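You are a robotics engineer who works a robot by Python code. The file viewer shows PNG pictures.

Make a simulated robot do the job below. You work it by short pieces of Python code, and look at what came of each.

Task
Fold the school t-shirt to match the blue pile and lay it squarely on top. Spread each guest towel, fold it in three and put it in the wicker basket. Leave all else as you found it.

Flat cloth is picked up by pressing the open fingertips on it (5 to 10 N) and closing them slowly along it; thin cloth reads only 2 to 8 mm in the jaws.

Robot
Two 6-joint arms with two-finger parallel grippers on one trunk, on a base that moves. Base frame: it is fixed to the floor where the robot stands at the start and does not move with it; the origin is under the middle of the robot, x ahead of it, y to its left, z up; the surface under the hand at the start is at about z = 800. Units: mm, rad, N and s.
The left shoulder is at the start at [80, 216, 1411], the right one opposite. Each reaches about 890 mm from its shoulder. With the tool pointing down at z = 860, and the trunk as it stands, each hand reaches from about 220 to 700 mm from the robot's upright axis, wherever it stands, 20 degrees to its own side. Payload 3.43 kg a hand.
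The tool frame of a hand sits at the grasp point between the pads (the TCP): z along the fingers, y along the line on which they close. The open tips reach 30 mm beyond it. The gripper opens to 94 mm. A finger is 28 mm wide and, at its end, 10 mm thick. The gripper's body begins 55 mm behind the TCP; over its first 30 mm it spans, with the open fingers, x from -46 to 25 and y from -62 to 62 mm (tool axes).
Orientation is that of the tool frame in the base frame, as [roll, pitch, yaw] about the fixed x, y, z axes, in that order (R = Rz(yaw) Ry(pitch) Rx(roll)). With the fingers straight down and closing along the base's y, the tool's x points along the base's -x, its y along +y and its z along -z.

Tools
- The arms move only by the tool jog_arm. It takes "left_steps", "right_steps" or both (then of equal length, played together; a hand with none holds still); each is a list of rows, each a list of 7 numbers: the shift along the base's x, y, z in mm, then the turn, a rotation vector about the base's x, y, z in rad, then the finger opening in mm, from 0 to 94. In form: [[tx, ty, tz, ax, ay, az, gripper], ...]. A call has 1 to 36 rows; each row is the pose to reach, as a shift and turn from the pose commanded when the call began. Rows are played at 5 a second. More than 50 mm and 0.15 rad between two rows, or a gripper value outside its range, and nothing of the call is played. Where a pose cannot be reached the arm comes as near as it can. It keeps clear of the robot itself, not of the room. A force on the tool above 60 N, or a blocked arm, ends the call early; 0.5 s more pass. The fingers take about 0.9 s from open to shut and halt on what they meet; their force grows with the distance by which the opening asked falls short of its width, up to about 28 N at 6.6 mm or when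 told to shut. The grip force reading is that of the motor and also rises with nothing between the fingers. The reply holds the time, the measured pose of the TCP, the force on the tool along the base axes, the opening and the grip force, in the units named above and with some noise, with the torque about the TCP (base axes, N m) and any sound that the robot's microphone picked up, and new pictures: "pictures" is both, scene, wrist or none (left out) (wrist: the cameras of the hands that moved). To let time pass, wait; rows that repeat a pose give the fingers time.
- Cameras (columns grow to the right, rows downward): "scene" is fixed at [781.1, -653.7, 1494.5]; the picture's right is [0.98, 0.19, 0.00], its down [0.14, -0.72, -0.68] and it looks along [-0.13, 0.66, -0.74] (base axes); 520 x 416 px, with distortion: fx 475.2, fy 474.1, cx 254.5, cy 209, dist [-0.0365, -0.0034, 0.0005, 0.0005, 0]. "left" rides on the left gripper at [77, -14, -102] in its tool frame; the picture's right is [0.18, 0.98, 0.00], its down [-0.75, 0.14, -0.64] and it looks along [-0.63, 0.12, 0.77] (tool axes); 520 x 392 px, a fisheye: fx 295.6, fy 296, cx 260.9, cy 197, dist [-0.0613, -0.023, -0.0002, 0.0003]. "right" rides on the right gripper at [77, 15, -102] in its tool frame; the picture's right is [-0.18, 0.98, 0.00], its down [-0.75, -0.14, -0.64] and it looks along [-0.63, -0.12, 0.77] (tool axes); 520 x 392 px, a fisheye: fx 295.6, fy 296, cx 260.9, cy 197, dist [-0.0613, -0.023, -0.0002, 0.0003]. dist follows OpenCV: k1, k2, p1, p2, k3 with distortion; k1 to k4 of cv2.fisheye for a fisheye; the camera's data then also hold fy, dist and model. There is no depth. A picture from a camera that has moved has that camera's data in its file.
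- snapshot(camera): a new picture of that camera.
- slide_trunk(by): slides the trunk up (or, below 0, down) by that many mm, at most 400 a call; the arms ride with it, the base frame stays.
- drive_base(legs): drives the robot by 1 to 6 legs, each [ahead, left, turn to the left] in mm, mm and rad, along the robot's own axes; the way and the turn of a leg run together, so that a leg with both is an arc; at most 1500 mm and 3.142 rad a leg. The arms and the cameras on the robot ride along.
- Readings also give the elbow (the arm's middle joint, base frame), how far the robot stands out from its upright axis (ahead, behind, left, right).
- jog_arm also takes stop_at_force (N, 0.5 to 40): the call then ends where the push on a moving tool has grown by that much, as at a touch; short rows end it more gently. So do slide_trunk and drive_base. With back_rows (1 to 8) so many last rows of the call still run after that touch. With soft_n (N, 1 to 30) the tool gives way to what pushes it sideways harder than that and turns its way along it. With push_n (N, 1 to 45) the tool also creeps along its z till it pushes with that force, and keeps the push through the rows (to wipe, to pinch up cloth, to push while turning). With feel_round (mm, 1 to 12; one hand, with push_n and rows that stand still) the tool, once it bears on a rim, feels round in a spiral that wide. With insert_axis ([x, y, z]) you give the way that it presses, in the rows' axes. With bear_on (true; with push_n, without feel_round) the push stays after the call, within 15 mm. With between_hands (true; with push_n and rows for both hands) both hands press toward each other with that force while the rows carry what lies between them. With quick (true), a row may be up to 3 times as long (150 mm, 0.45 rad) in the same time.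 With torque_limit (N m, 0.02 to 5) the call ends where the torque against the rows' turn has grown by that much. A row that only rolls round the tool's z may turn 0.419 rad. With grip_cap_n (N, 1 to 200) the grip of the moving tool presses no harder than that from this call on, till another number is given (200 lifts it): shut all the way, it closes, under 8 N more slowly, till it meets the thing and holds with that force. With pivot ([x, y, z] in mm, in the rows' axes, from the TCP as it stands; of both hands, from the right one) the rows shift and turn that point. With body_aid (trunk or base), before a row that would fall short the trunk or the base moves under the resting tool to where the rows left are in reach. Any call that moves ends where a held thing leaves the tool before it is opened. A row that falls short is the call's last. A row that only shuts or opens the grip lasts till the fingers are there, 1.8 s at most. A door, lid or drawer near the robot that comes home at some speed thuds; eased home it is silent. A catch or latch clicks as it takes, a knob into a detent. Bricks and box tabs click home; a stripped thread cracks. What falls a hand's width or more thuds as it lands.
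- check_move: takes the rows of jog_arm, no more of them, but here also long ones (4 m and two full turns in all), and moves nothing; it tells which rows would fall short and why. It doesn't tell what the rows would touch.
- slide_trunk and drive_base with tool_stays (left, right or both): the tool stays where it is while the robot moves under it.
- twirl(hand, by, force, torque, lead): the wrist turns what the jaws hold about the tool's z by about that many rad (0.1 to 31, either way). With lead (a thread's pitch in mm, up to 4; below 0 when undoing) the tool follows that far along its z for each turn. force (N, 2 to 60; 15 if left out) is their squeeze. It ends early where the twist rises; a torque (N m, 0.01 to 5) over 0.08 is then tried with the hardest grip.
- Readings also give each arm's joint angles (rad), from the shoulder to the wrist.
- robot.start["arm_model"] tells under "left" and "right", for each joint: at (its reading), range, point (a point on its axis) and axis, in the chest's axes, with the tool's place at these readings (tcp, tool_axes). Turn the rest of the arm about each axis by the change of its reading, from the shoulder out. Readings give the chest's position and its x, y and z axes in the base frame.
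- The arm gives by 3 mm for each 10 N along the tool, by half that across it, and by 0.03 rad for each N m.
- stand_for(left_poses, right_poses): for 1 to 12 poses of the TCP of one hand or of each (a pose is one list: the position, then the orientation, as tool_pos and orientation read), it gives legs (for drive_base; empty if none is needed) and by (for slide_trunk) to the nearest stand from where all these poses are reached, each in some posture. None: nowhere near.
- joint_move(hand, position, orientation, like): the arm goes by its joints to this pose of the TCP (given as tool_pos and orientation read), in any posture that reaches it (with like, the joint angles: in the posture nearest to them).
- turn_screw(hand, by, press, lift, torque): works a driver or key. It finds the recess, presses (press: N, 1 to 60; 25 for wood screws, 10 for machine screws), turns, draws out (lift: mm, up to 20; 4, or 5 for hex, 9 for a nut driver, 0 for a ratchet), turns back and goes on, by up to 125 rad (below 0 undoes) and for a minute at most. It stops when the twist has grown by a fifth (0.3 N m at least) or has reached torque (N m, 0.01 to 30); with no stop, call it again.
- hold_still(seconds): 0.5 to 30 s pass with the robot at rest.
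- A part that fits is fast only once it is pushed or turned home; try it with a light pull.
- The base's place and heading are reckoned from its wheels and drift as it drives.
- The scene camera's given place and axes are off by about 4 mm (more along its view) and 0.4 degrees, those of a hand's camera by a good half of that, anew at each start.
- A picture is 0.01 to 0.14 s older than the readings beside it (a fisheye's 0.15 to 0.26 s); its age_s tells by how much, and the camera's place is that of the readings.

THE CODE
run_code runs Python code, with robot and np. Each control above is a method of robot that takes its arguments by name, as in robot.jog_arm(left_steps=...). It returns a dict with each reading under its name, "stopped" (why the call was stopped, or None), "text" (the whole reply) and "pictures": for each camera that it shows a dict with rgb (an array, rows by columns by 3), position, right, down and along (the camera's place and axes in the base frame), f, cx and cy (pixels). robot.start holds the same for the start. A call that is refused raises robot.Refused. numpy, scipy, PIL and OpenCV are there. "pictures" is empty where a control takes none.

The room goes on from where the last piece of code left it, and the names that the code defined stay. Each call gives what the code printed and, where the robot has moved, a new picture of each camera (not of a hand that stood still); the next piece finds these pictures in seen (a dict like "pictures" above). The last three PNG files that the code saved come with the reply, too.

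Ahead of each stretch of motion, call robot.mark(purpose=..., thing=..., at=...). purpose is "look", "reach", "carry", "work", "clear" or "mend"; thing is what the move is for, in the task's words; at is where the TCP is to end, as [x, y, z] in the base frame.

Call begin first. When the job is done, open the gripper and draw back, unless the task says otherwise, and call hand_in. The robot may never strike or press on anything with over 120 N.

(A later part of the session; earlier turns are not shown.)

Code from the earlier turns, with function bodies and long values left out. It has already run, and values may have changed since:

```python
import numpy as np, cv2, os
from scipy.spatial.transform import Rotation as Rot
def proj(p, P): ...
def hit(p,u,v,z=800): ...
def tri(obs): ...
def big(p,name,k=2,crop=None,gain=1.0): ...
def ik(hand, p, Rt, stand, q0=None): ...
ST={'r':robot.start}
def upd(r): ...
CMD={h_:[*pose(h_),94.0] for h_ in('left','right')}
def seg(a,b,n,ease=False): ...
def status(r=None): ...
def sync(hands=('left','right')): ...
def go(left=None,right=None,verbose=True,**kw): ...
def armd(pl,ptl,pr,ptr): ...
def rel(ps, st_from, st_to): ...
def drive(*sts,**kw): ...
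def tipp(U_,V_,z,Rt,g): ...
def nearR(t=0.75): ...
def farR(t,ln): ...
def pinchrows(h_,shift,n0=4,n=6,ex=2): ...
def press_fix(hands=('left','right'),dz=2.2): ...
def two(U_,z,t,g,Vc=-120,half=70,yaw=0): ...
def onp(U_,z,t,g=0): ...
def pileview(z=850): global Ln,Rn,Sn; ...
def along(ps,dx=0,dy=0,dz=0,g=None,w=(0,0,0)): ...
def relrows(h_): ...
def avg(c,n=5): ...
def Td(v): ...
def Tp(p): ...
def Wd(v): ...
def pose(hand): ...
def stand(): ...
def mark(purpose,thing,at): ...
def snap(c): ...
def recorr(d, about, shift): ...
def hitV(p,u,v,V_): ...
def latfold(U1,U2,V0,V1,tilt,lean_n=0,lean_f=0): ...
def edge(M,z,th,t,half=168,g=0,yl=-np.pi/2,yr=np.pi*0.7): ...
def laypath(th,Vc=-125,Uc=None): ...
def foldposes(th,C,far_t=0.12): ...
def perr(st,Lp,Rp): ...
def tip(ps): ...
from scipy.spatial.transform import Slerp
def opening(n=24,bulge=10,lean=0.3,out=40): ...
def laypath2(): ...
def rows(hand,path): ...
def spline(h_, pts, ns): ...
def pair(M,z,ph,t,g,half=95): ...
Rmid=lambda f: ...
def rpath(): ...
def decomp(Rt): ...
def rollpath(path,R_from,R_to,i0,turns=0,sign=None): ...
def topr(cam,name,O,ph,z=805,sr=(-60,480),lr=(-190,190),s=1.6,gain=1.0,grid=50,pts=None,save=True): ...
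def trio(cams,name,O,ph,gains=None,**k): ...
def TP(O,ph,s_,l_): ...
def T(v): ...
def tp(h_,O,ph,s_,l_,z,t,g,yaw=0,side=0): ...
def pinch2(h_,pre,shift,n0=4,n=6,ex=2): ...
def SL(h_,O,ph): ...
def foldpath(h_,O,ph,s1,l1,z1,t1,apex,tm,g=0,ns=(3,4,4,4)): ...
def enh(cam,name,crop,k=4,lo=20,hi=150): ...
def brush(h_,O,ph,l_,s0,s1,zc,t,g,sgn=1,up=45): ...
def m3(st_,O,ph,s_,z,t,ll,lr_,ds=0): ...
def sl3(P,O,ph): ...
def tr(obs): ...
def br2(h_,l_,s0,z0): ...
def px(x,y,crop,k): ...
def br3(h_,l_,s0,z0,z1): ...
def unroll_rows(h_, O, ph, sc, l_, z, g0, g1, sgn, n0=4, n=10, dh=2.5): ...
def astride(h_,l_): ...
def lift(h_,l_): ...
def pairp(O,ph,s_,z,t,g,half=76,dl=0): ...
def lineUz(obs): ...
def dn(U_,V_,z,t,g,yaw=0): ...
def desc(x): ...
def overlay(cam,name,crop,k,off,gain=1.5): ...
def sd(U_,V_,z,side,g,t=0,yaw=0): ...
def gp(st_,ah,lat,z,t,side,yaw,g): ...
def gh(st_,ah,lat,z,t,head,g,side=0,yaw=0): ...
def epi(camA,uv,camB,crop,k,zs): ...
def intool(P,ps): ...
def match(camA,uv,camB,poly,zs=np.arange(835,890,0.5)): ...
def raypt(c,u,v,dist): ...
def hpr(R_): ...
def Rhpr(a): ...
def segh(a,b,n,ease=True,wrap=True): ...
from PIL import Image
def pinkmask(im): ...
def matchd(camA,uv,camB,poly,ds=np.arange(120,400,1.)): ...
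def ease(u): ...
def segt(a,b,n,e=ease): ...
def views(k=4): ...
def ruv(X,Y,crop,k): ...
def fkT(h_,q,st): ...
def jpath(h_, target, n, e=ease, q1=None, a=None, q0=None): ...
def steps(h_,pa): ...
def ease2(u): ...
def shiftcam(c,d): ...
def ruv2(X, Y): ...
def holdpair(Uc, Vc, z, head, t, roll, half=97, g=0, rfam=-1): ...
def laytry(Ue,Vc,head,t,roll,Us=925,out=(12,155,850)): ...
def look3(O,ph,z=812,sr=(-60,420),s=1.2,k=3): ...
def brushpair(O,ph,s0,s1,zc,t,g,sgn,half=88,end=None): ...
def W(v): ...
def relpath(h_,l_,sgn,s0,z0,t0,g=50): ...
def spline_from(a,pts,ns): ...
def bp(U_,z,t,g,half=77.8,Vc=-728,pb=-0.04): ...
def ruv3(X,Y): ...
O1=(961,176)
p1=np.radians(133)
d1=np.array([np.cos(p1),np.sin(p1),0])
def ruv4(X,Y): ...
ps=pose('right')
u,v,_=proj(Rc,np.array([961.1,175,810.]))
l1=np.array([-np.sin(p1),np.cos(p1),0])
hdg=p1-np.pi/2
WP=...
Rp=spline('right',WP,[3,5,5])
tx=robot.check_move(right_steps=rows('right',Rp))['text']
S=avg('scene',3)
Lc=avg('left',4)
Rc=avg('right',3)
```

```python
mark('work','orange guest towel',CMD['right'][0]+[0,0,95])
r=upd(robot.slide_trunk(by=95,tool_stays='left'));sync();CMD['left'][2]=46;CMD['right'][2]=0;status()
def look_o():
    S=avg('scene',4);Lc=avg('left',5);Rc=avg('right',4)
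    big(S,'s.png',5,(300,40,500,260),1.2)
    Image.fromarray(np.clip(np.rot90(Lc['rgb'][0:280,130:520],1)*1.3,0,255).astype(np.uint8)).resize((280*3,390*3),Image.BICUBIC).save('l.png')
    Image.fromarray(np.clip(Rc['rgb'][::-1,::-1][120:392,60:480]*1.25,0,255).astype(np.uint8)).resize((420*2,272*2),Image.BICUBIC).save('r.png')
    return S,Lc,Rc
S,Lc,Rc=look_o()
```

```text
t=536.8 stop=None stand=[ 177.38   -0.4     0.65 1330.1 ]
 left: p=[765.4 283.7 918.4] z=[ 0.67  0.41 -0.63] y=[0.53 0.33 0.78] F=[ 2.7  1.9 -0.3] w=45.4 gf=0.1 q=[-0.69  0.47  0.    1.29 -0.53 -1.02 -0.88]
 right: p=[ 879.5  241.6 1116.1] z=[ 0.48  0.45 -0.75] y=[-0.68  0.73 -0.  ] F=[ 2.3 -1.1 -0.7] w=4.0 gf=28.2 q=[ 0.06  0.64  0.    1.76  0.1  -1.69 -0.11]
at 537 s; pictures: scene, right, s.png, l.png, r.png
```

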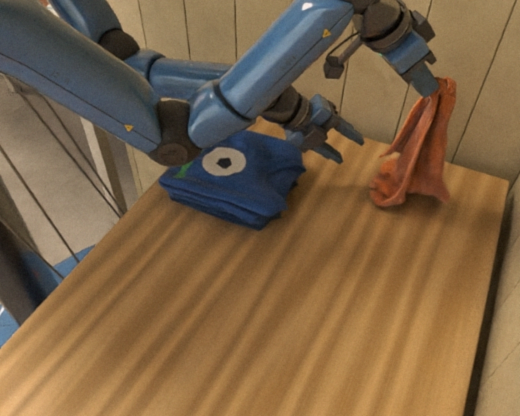

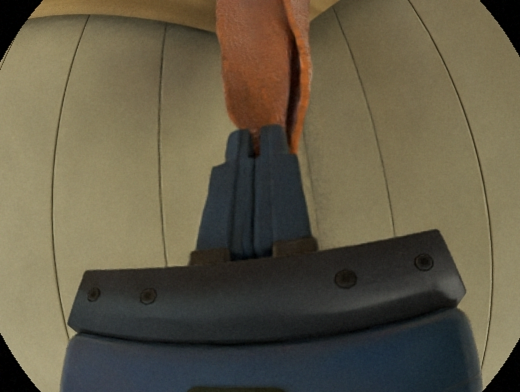

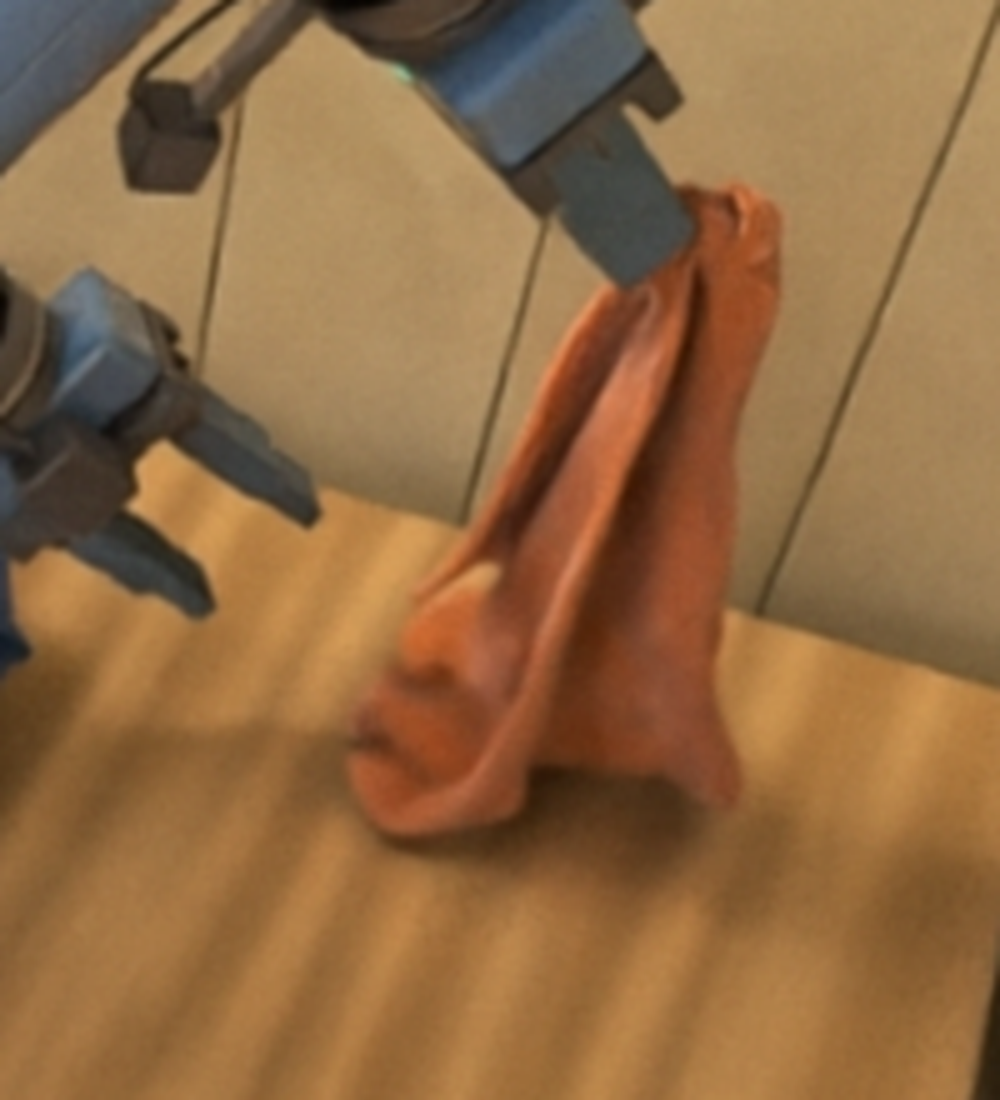

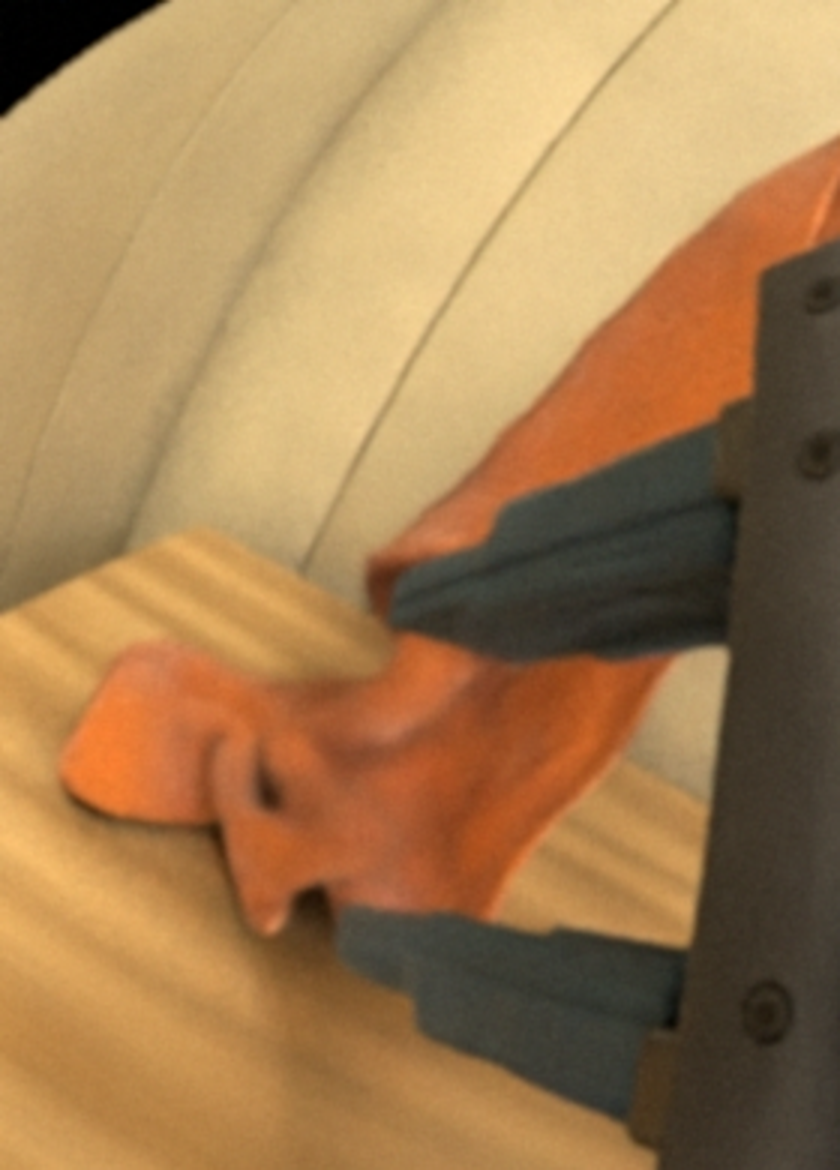

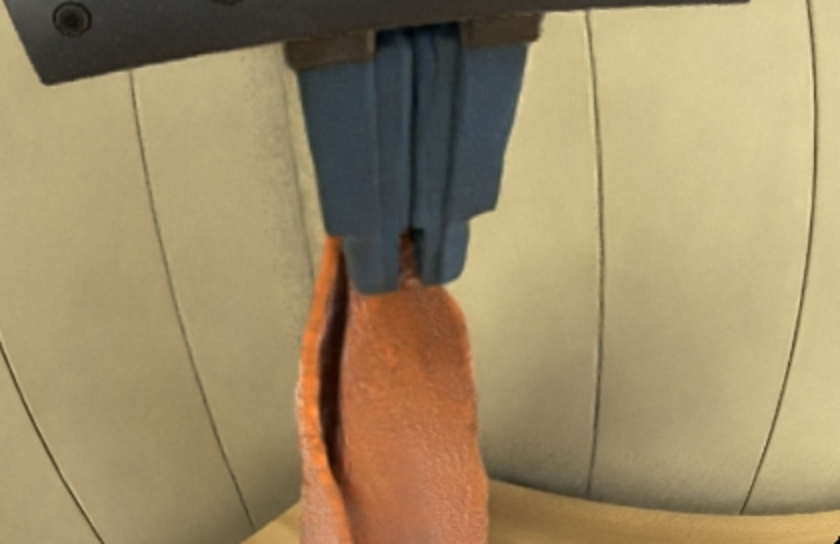

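```python
uvC=px(415,597,(300,40),5)
for z in range(860,960,10):
    P_=hit(S,*uvC,z);u,v,_=proj(Lc,P_);print(P_.round(),'left crop',round((v+.5)*3),round((519-u+.5)*3),np.linalg.norm(P_-tip(pose('right'))).round())
def luv(X,Y): return (519-(Y+.5)/3+.5,(X+.5)/3-.5)
print(tri([(Lc,*luv(368,562)),(S,*px(500,562,(300,40),5))]))
```

```text
[834. 340. 860.] left crop 259 733 255.0
[835. 328. 870.] left crop 317 721 242.0
[837. 316. 880.] left crop 378 709 229.0
[838. 304. 890.] left crop 442 697 216.0
[840. 292. 900.] left crop 508 685 204.0
[841. 280. 910.] left crop 575 673 192.0
[843. 268. 920.] left crop 643 662 181.0
[844. 256. 930.] left crop 710 652 171.0
[846. 244. 940.] left crop 775 642 161.0
[847. 232. 950.] left crop 838 633 153.0
(array([863.3835989 , 335.14900243, 898.37411614]), [4.199614538675264, 4.199614538675402])
at 537 s; pictures: none, as the robot has not moved
```

```python
C2=np.array([841,283,907.])
Rg=Rhpr([0.9,1.1,0]);pre=C2-Rg[:,2]*62
a=tipp(*pre,Rg,46);print(pre)
n=14
Lp=segt(CMD['left'],a,n,e=ease2)
for j,p in enumerate(Lp): p[0]=p[0]+np.array([0,0,10])*np.sin(np.pi*(j+1)/n)
st=stand();ql=np.array(ST['r']['left_joint angles']);_,_,pr_=ik('right',CMD['right'][0],CMD['right'][1],st,np.array(ST['r']['right_joint angles']))
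for p in Lp[1::3]+[Lp[-1]]:
    ql,el,pl=ik('left',p[0],p[1],st,ql);print((p[0]+p[1]@[77,-14,-102]).round(),ql.round(2),round(el,1),round(armd(p[0],pl,CMD['right'][0],pr_)),pl[5].round())
print(steps('left',Lp),[p.round() for p in pr_[3:]])
print(robot.check_move(left_steps=rows('left',Lp))['text'])
```

```text
[806.65303051 239.71738415 935.12295953]
[645. 287. 964.] [-0.71  0.47  0.    1.28 -0.59 -1.01 -0.66] 0.0 156 [ 628.  189. 1047.]
[645. 246. 947.] [-0.76  0.49  0.    1.25 -0.73 -1.01 -0.15] 0.0 134 [ 630.  162. 1045.]
[663. 190. 931.] [-0.82  0.54  0.    1.15 -0.91 -1.06  0.46] 0.0 109 [ 642.  127. 1041.]
[695. 141. 925.] [-0.87  0.63  0.    1.   -1.02 -1.14  1.01] 0.0 88 [ 661.   95. 1041.]
[723. 112. 926.] [-0.9   0.72  0.    0.85 -1.06 -1.19  1.38] 0.0 74 [ 676.   76. 1042.]
[723. 112. 926.] [-0.9   0.72  0.    0.85 -1.06 -1.19  1.38] 0.0 74 [ 676.   76. 1042.]
(np.float64(6.9), 0.16) [array([ 578.,   14., 1065.]), array([ 658.,   68., 1113.]), array([ 781.,  150., 1271.]), array([ 814.,  181., 1218.])]
left hand would fall short: row 10, 11, 12, 13, 14 (row 10: the arm would meet the other arm; short by 6.0 mm and 0.14 rad; the last pose is in reach with the trunk moved by -400.0 mm; with body_aid the robot looks for a place from which the rows are in reach)
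at 537 s; pictures: scene
```

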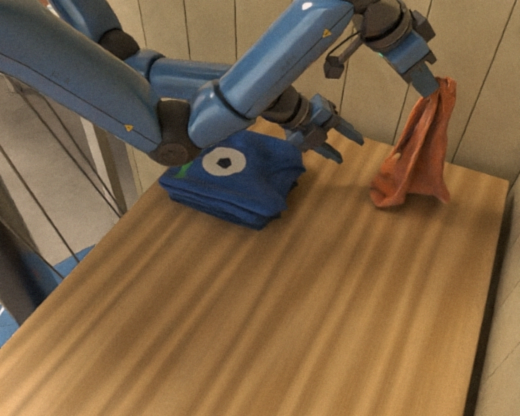

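```python
for hd_,t_ in ((0.7,1.15),(0.6,1.15),(0.5,1.15)):
    Rg=Rhpr([hd_,t_,0]);pre=C2-Rg[:,2]*58+Rg[:,1]*6
    a=tipp(*pre,Rg,50);n=15
    Lp=segt(CMD['left'],a,n,e=ease2)
    for j,p in enumerate(Lp): p[0]=p[0]+np.array([0,0,10])*np.sin(np.pi*(j+1)/n)
    g_=tipp(*(C2+Rg[:,2]*30+Rg[:,1]*6),Rg,50)
    ql,el,pl=ik('left',a[0],a[1],st,ql)
    print(hd_,(a[0]+a[1]@[77,-14,-102]).round(),ql.round(2),round(armd(a[0],pl,CMD['right'][0],pr_)),steps('left',Lp),robot.check_move(left_steps=rows('left',Lp+seg(a,g_,4)))['text'][:140])
```

```text
0.7 [689. 145. 914.] [-0.84  0.52  0.    1.14 -1.   -1.01  1.16] 109 (np.float64(4.7), 0.139) every row is in reach
0.6 [676. 161. 914.] [-0.81  0.46  0.    1.25 -0.91 -0.93  1.03] 124 (np.float64(4.2), 0.135) every row is in reach
0.5 [665. 178. 914.] [-0.77  0.4   0.    1.33 -0.79 -0.84  0.88] 143 (np.float64(3.9), 0.13) every row is in reach
at 537 s; pictures: scene
```

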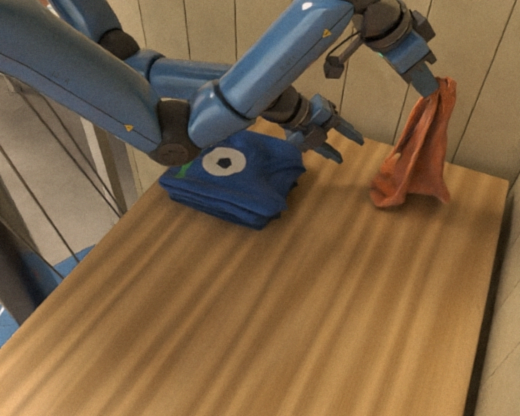

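```python
Rg=Rhpr([0.65,1.1,0]);pre=C2-Rg[:,2]*55+Rg[:,1]*6
a=tipp(*pre,Rg,50);n=15
Lp=segt(CMD['left'],a,n,e=ease2)
for j,p in enumerate(Lp): p[0]=p[0]+np.array([0,0,10])*np.sin(np.pi*(j+1)/n)
mark('reach','orange guest towel',a[0])
r=go(Lp,None)
S=avg('scene',4);L2=avg('left',6)
big(S,'s.png',5,(260,40,460,260),1.2)
Image.fromarray(np.clip(L2['rgb'][::-1,::-1][100:392,80:440]*1.35,0,255).astype(np.uint8)).resize((360*3,292*3),Image.BICUBIC).save('l.png')
```

```text
t=540.7 stop=None stand=[ 177.38   -0.4     0.65 1329.7 ]
 left: p=[776.6 242.3 945.7] z=[ 0.71  0.54 -0.45] y=[-0.6  0.8  0. ] F=[ 2.6  3.  -1.8] w=48.4 gf=0.1 q=[-0.82  0.5   0.    1.22 -0.88 -1.    1.02]
 right: p=[ 879.7  241.6 1116.2] z=[ 0.48  0.44 -0.75] y=[-0.68  0.73 -0.  ] F=[ 2.5 -1.2 -1.1] w=4.0 gf=28.3 q=[ 0.06  0.64  0.    1.76  0.1  -1.69 -0.11]
  >> left joints allow a turn about the tool's z of: [4.014, -1.92]
  >> stops so far: 1
at 541 s; pictures: scene, left, s.png, l.png
```

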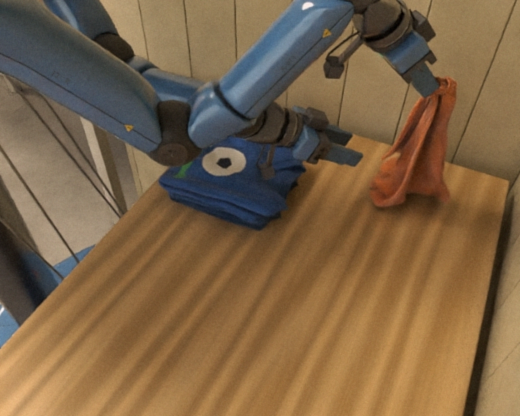

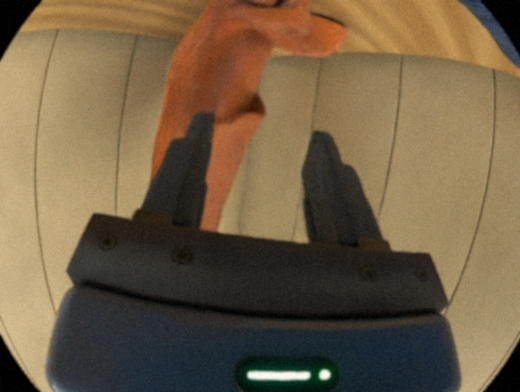

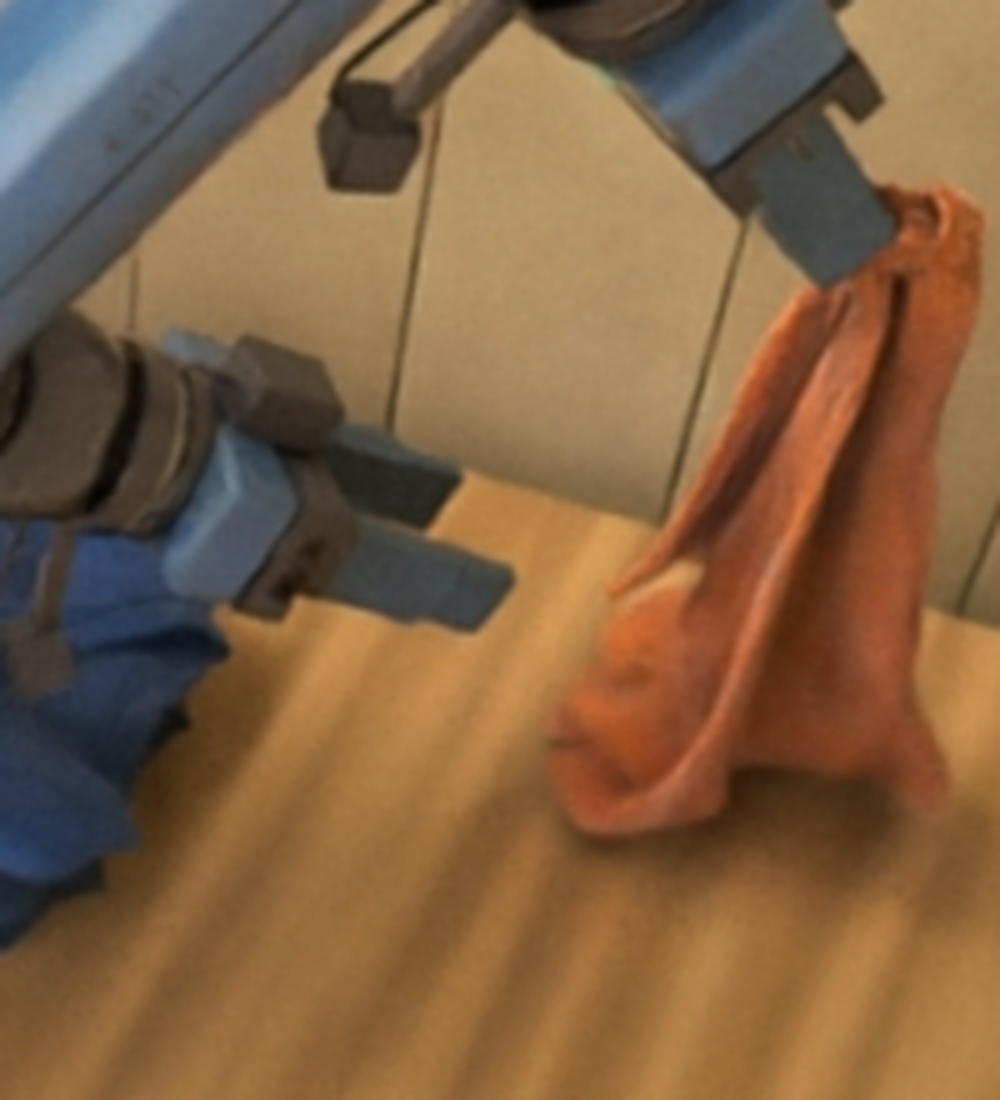

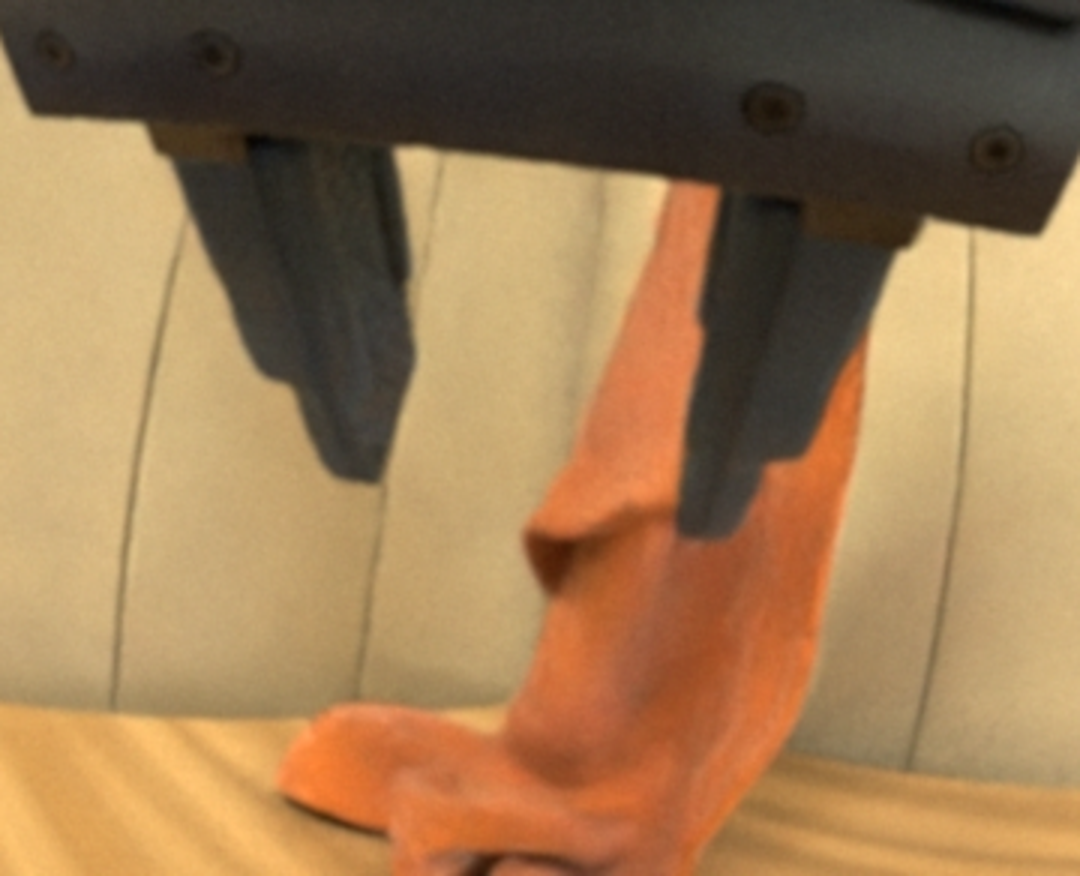

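```python
uvC=px(612,596,(260,40),5)
ps=pose('left')
def lcrop(P_,c): 
    u,v,_=proj(c,P_);return round(float((519-u-80+.5)*3)),round(float((391-v-100+.5)*3))
def luv2(X,Y):
    x,y=px(X,Y,(80,100),3);return (519-x,391-y)
for z in range(880,935,5):
    P_=hit(S,*uvC,z);print(P_.round(),lcrop(P_,L2),intool(P_,ps))
sil=np.array([px(x,y,(260,40),5) for x,y in [(612,596),(650,575),(690,558),(703,565)]])
for XY in [(528,535),(580,537),(630,508),(678,512)]:
    dm,d,P_,q=matchd(L2,luv2(*XY),S,sil,np.arange(120,330,1.));print(XY,round(dm,1),d,P_.round(),intool(P_,ps))
print(tri([(Lc,*luv(368,562)),(L2,*luv2(526,535))]))
```

```text
[836. 316. 880.] (434, 638) [17.  22.6 81.4]
[837. 310. 885.] (455, 625) [13.9 17.4 76.5]
[837. 304. 890.] (477, 612) [10.8 12.2 71.5]
[838. 298. 895.] (500, 597) [ 7.7  7.  66.6]
[839. 292. 900.] (524, 582) [ 4.6  1.8 61.6]
[840. 286. 905.] (549, 567) [ 1.5 -3.4 56.6]
[840. 280. 910.] (574, 550) [-1.6 -8.6 51.7]
[841. 274. 915.] (601, 533) [ -4.7 -13.8  46.7]
[842. 268. 920.] (628, 514) [ -7.8 -19.   41.8]
[843. 262. 925.] (656, 495) [-10.9 -24.2  36.8]
[843. 256. 930.] (684, 475) [-14.  -29.4  31.9]
(528, 535) 0.0 240.0 [863. 315. 909.] [-18.5   5.3  86.9]
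(580, 537) 0.0 203.0 [843. 281. 913.] [-5.6 -9.5 53. ]
(630, 508) 0.0 195.0 [843. 268. 921.] [ -9.6 -19.4  42.3]
(678, 512) 3.2 190.0 [845. 257. 922.] [ -7.7 -29.6  37.1]
(array([884.90945965, 339.03394134, 901.16346306]), [6.3673540483647635, 6.367354048364993])
at 541 s; pictures: none, as the robot has not moved
```

```python
Rg=ps[1];t0=tip(ps)
m1=tipp(*(t0+Rg@[-16,-14,32]),Rg,48);a=tipp(*(t0+Rg@[-18,-10,69]),Rg,46)
Lp=spline('left',[m1,a],[3,4])
tx=robot.check_move(left_steps=rows('left',Lp))['text'];print(tx)
assert tx.startswith('every')
mark('reach','orange guest towel',a[0])
r=go(Lp,None)
S=avg('scene',3);L2=avg('left',4)
big(S,'s.png',5,(260,40,460,260),1.2)
Image.fromarray(np.clip(L2['rgb'][::-1,::-1][100:392,80:440]*1.35,0,255).astype(np.uint8)).resize((360*3,292*3),Image.BICUBIC).save('l.png')
```

```text
every row is in reach
t=542.5 stop=None stand=[ 177.38   -0.4     0.65 1329.7 ]
 left: p=[837.9 277.  930.8] z=[ 0.71  0.54 -0.45] y=[-0.6  0.8  0. ] F=[ 1.5  2.8 -0.3] w=45.4 gf=0.1 q=[-0.74  0.72  0.    0.78 -0.98 -0.82  1.18]
 right: p=[ 879.6  242.  1115.9] z=[ 0.48  0.44 -0.75] y=[-0.68  0.73 -0.  ] F=[ 2.9 -0.5 -1.2] w=4.0 gf=27.6 q=[ 0.06  0.64  0.    1.76  0.1  -1.69 -0.11]
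  >> left joints allow a turn about the tool's z of: [4.189, -1.745]
  >> stops so far: 1
at 543 s; pictures: scene, left, s.png, l.png
```

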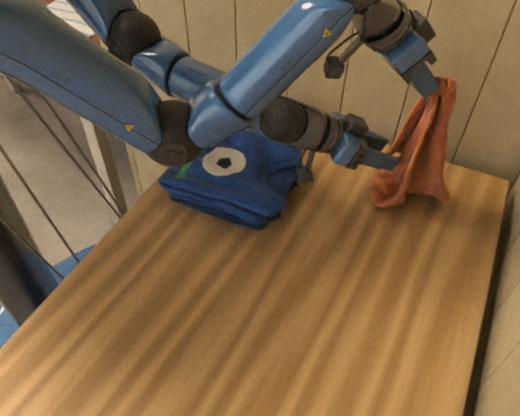

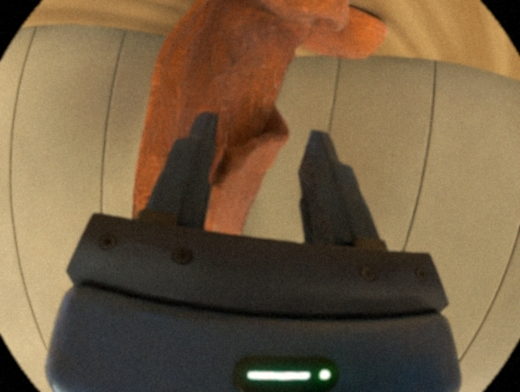

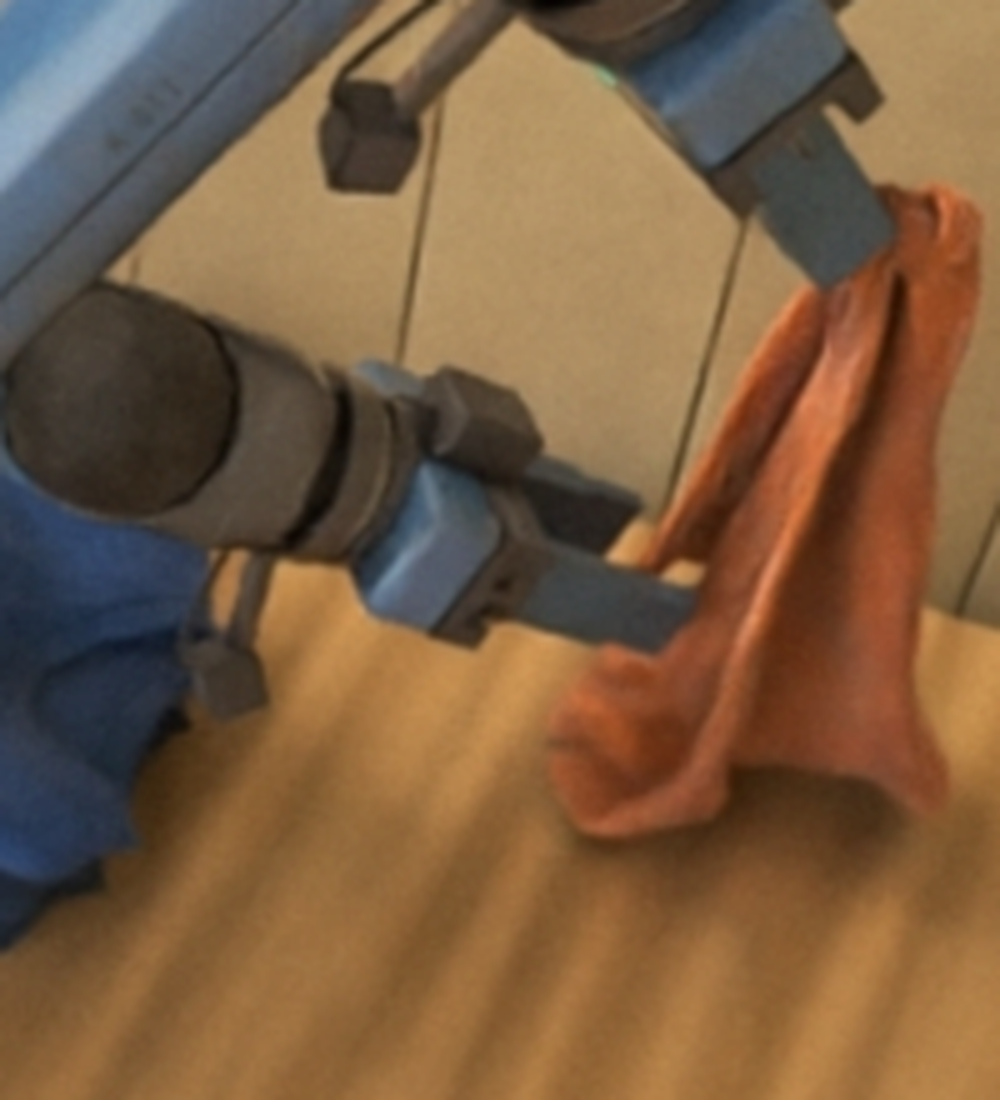

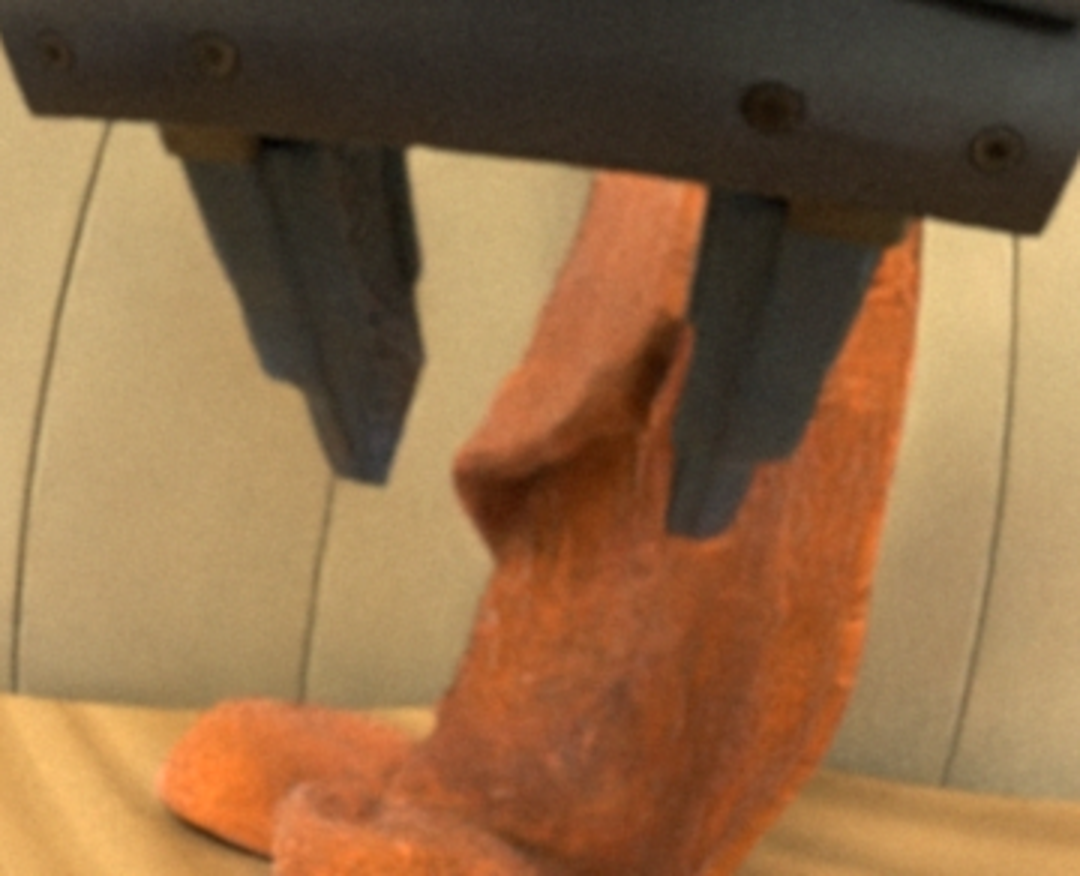

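```python
a=tipp(*(tip(CMD['left'])+Rg@[0,-2,4]),Rg,0)
r=go(seg(CMD['left'],a,6)+[a]*2,None)
S=avg('scene',3);L2=avg('left',4)
big(S,'s.png',5,(260,40,460,260),1.2)
Image.fromarray(np.clip(L2['rgb'][::-1,::-1][100:392,80:440]*1.35,0,255).astype(np.uint8)).resize((360*3,292*3),Image.BICUBIC).save('l.png')
```

```text
t=550.8 stop=None stand=[ 177.38   -0.4     0.65 1329.7 ]
 left: p=[841.3 277.4 928.8] z=[ 0.71  0.54 -0.46] y=[-0.6  0.8  0. ] F=[ 2.   2.5 -1.1] w=3.1 gf=28.1 q=[-0.74  0.74  0.    0.74 -0.99 -0.8   1.2 ]
 right: p=[ 879.5  241.9 1115.9] z=[ 0.48  0.44 -0.75] y=[-0.68  0.73 -0.  ] F=[ 2.8 -0.8 -1.2] w=4.0 gf=28.2 q=[ 0.06  0.64  0.    1.76  0.1  -1.69 -0.11]
  >> left joints allow a turn about the tool's z of: [4.189, -1.745]
  >> stops so far: 1
at 551 s; pictures: scene, left, s.png, l.png
```

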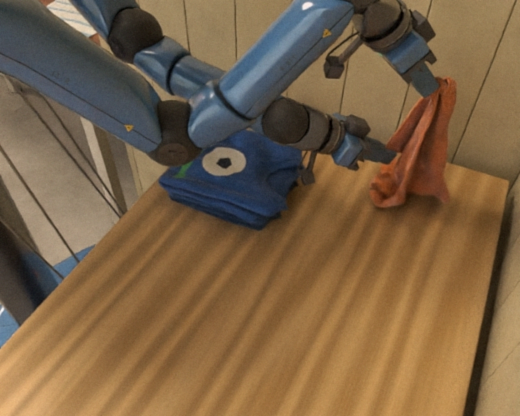

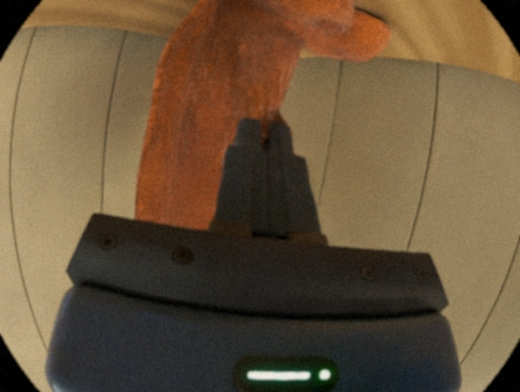

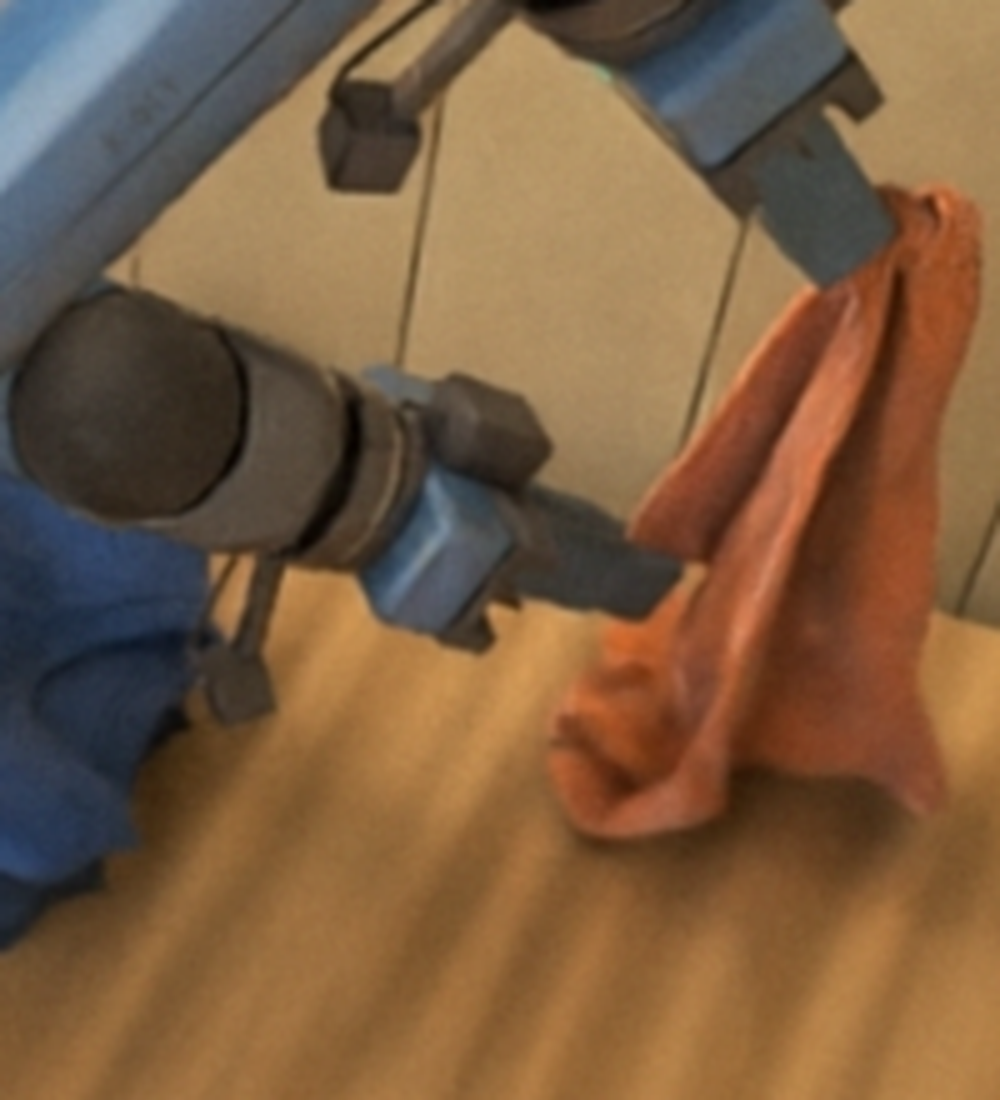

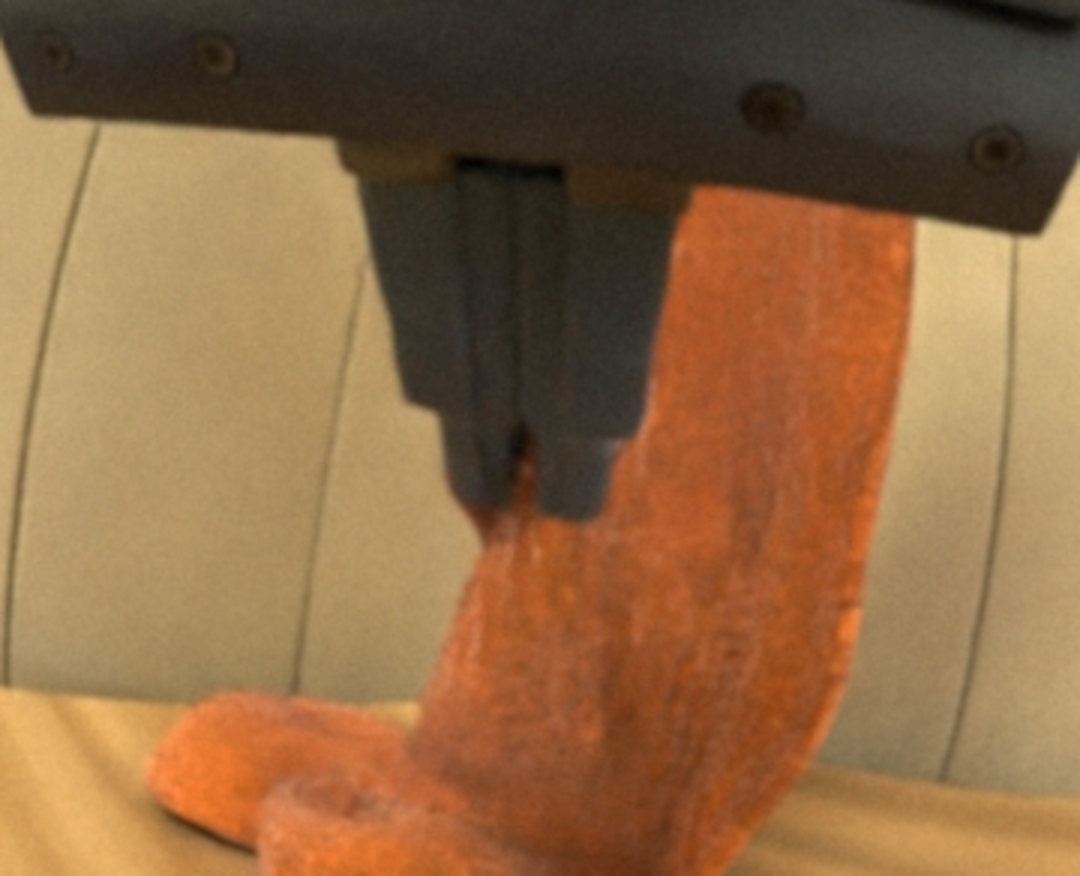

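```python
HL,HR=pairp((865,215),0.3,0,1172,1.1,0,half=114)
tl0,tr0=tip(CMD['left']),tip(CMD['right']);d0=tl0-tr0;d1_=tip(HL)-tip(HR)
print(np.linalg.norm(d0))
n=20;Lp=[];Rp=[]
sL=Slerp([0,1],Rot.from_matrix([CMD['left'][1],HL[1]]));sR=Slerp([0,1],Rot.from_matrix([CMD['right'][1],HR[1]]))
for i in range(1,n+1):
    u=min(1,ease2(i/n));w=min(1,u*1.15);d=d0*(1-w)+d1_*w;d=d/np.linalg.norm(d)*(np.linalg.norm(d0)*(1-u)+np.linalg.norm(d1_)*u)
    M=(tl0+tr0)/2*(1-u)+(tip(HL)+tip(HR))/2*u
    Lp.append(tipp(*(M+d/2),sL(u).as_matrix(),0));Rp.append(tipp(*(M-d/2),sR(u).as_matrix(),0))
st=stand();q=np.array(ST['r']['right_joint angles']);ql=np.array(ST['r']['left_joint angles'])
for a_,b_ in zip(Lp[1::2],Rp[1::2]):
    q,e,pr_=ik('right',b_[0],b_[1],st,q);ql,el,pl=ik('left',a_[0],a_[1],st,ql);print(tip(a_).round(),tip(b_).round(),(a_[0]+a_[1]@[77,-14,-102]).round(),q.round(2),round(e,1),ql.round(2),round(el,1),round(armd(a_[0],pl,b_[0],pr_)))
print(steps('right',Rp),steps('left',Lp))
print(robot.check_move(left_steps=rows('left',Lp),right_steps=rows('right',Rp))['text'])
```

```text
185.16209872022063
[860. 298. 927.] [ 896.  243. 1103.] [740. 203. 915.] [ 0.06  0.65  0.    1.77  0.07 -1.71 -0.2 ] 0.0 [-0.73  0.71  0.    0.82 -0.95 -0.8   1.03] 0.0 154
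[855. 305. 945.] [ 898.  225. 1114.] [727. 223. 931.] [ 0.07  0.65  0.    1.82  0.03 -1.74 -0.32] 0.0 [-0.71  0.66  0.    0.96 -0.88 -0.81  0.77] 0.0 163
[850. 315. 971.] [ 900.  203. 1124.] [712. 248. 955.] [ 0.09  0.64  0.    1.88 -0.01 -1.76 -0.47] 0.0 [-0.68  0.61  0.    1.11 -0.78 -0.82  0.46] 0.0 173
[ 844.  324. 1004.] [ 903.  179. 1131.] [699. 277. 991.] [ 0.11  0.61  0.    1.94 -0.05 -1.76 -0.64] 0.0 [-0.65  0.58  0.    1.26 -0.66 -0.86  0.11] 0.0 183
[ 840.  331. 1042.] [ 904.  158. 1135.] [ 689.  304. 1035.] [ 0.12  0.57  0.    2.   -0.09 -1.73 -0.82] 0.0 [-0.62  0.58  0.    1.38 -0.53 -0.91 -0.25] 0.0 194
[ 837.  334. 1080.] [ 903.  141. 1138.] [ 684.  326. 1083.] [ 0.14  0.52  0.    2.06 -0.12 -1.69 -0.99] 0.0 [-0.6   0.6   0.    1.48 -0.42 -0.99 -0.58] 0.0 203
[ 835.  333. 1115.] [ 902.  128. 1143.] [ 683.  341. 1129.] [ 0.14  0.48  0.    2.11 -0.15 -1.64 -1.14] 0.0 [-0.58  0.63  0.    1.54 -0.34 -1.07 -0.86] 0.0 209
[ 834.  330. 1144.] [ 900.  118. 1149.] [ 685.  352. 1171.] [ 0.15  0.45  0.    2.15 -0.16 -1.59 -1.28] 0.0 [-0.57  0.68  0.    1.58 -0.27 -1.16 -1.1 ] 0.0 215
[ 833.  326. 1161.] [ 899.  111. 1161.] [ 687.  358. 1199.] [ 0.16  0.44  0.    2.19 -0.16 -1.57 -1.4 ] 0.0 [-0.57  0.7   0.    1.61 -0.23 -1.21 -1.28] 0.0 221
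[ 831.  324. 1172.] [ 899.  106. 1172.] [ 690.  361. 1219.] [ 0.17  0.43  0.    2.21 -0.16 -1.55 -1.49] 0.0 [-0.56  0.73  0.    1.62 -0.2  -1.26 -1.41] 0.0 228
(np.float64(11.8), 0.086) (np.float64(19.7), 0.11)
every row is in reach
at 551 s; pictures: scene
```

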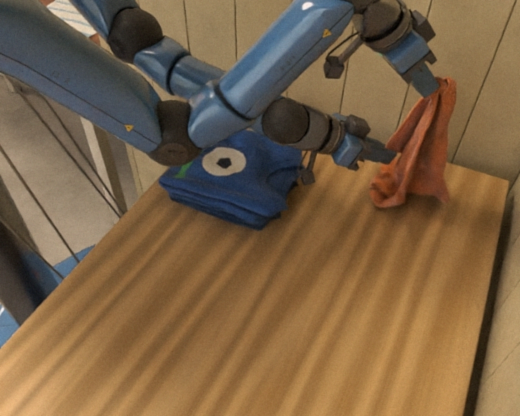

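```python
mark('work','orange guest towel',HR[0]+[0,0,75])
r=go(Lp,Rp,verbose=False)
r=upd(robot.slide_trunk(by=75));sync();status()
for h_ in CMD: CMD[h_][2]=0
S=avg('scene',3);Lc=avg('left',3);Rc=avg('right',3)
big(S,'s.png',2.5,(150,0,520,340),1.2)
```

```text
t=556.7 stop=None stand=[ 177.38   -0.4     0.65 1405.1 ]
 left: p=[ 805.7  315.9 1260.2] z=[ 0.85  0.26 -0.45] y=[0.43 0.13 0.89] F=[ 2.3  2.  -0.5] w=2.9 gf=28.7 q=[-0.57  0.72  0.    1.63 -0.2  -1.25 -1.41]
 right: p=[ 872.6   98.7 1259.8] z=[ 0.85  0.26 -0.46] y=[-0.44 -0.13 -0.89] F=[ 0.6 -0.  -0.3] w=4.0 gf=27.5 q=[ 0.17  0.42  0.    2.23 -0.16 -1.57 -1.48]
at 557 s; pictures: scene, right, left, s.png
```

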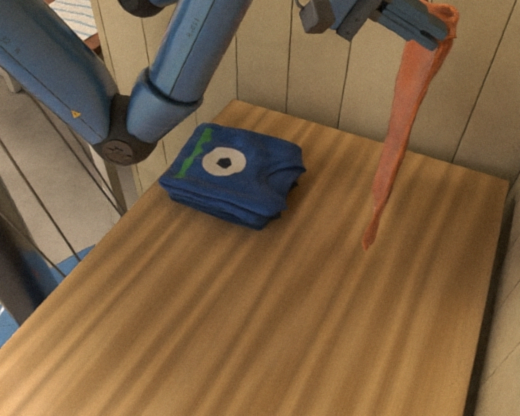

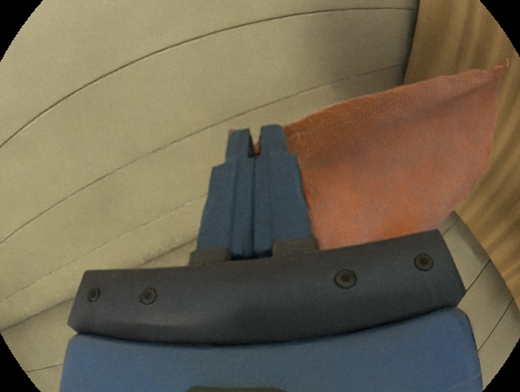

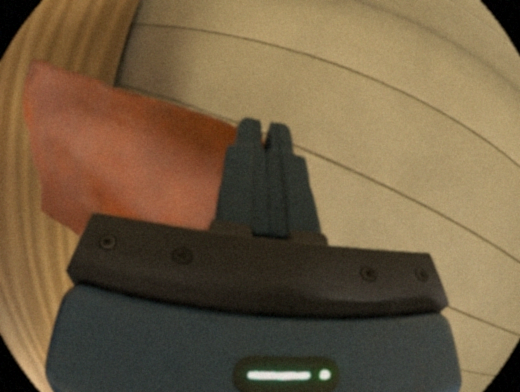

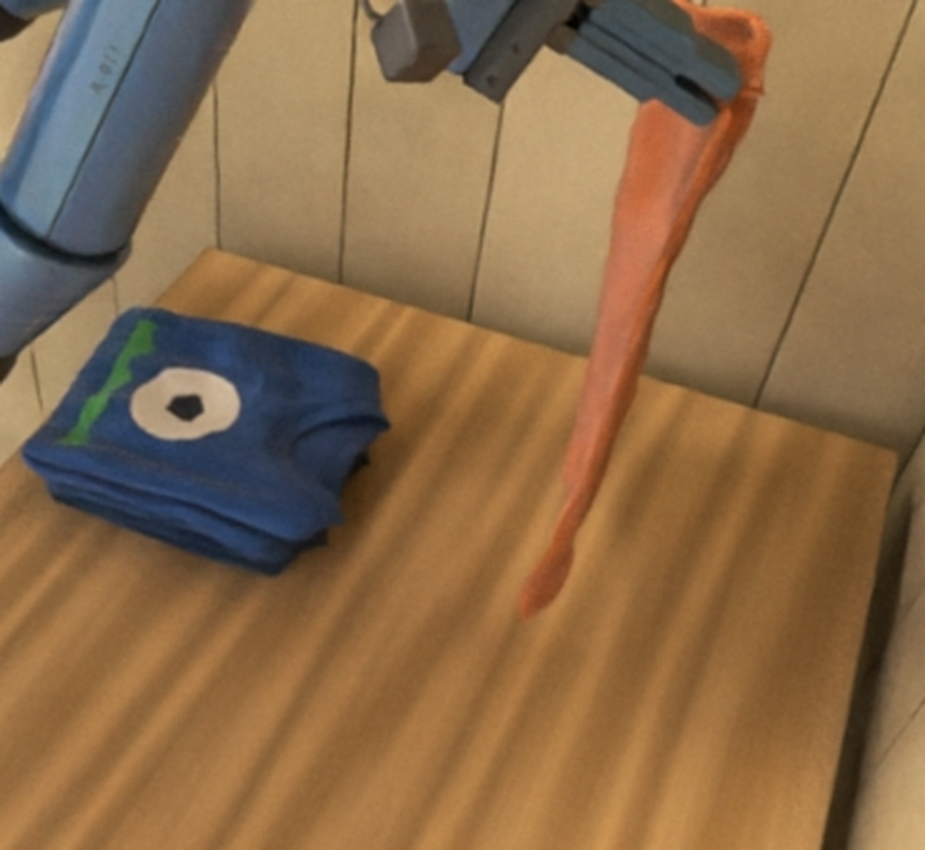

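```python
st=stand();g1=(180,-72,0.29,st[3])
mark('carry','orange guest towel',rel(CMD['right'],st,g1)[0])
r=drive(g1)
M=(tip(pose('left'))+tip(pose('right')))/2;print(M)
r=drive((180,M[1],0.0,st[3]),tool_stays='both')
for h_ in CMD: CMD[h_][2]=0
print(tip(CMD['left']),tip(CMD['right']),np.linalg.norm(tip(CMD['left'])-tip(CMD['right'])))
S=avg('scene',2);big(S,'s.png',2)
```

```text
t=558.9 stop=None stand=[ 183.62  -73.39    0.3  1405.1 ]
 left: p=[ 879.5    7.4 1260.7] z=[ 0.89 -0.05 -0.45] y=[ 0.45 -0.03  0.89] F=[ 2.5  1.1 -0.9] w=2.9 gf=28.1 q=[-0.57  0.72  0.    1.63 -0.2  -1.26 -1.42]
 right: p=[ 867.8 -219.6 1260.2] z=[ 0.89 -0.05 -0.46] y=[-0.46  0.03 -0.89] F=[ 0.5  0.1 -0.3] w=3.9 gf=28.6 q=[ 0.17  0.43  0.    2.23 -0.16 -1.57 -1.48]
  >> stops so far: 1
[ 900.3592431  -107.58857453 1246.84478532]
t=562.2 stop=None stand=[ 181.82 -106.74   -0.   1405.1 ]
 left: p=[ 879.6   10.4 1260.9] z=[ 0.89 -0.05 -0.45] y=[ 0.45 -0.03  0.89] F=[ 3.8 -0.9 -0.9] w=2.9 gf=27.5 q=[-0.2   0.57  0.    1.94 -0.13 -1.41 -1.49]
 right: p=[ 868.2 -216.8 1260.3] z=[ 0.89 -0.05 -0.46] y=[-0.46  0.03 -0.89] F=[ 0.9 -1.8 -1.5] w=3.9 gf=27.7 q=[-0.26  0.56  0.    1.95 -0.29 -1.45 -1.38]
  >> stops so far: 1
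[ 906.27766482    8.86117997 1247.36150685] [ 894.8397875  -218.2458275  1246.49447465] 227.3965031102571
at 562 s; pictures: scene, right, left, s.png
```

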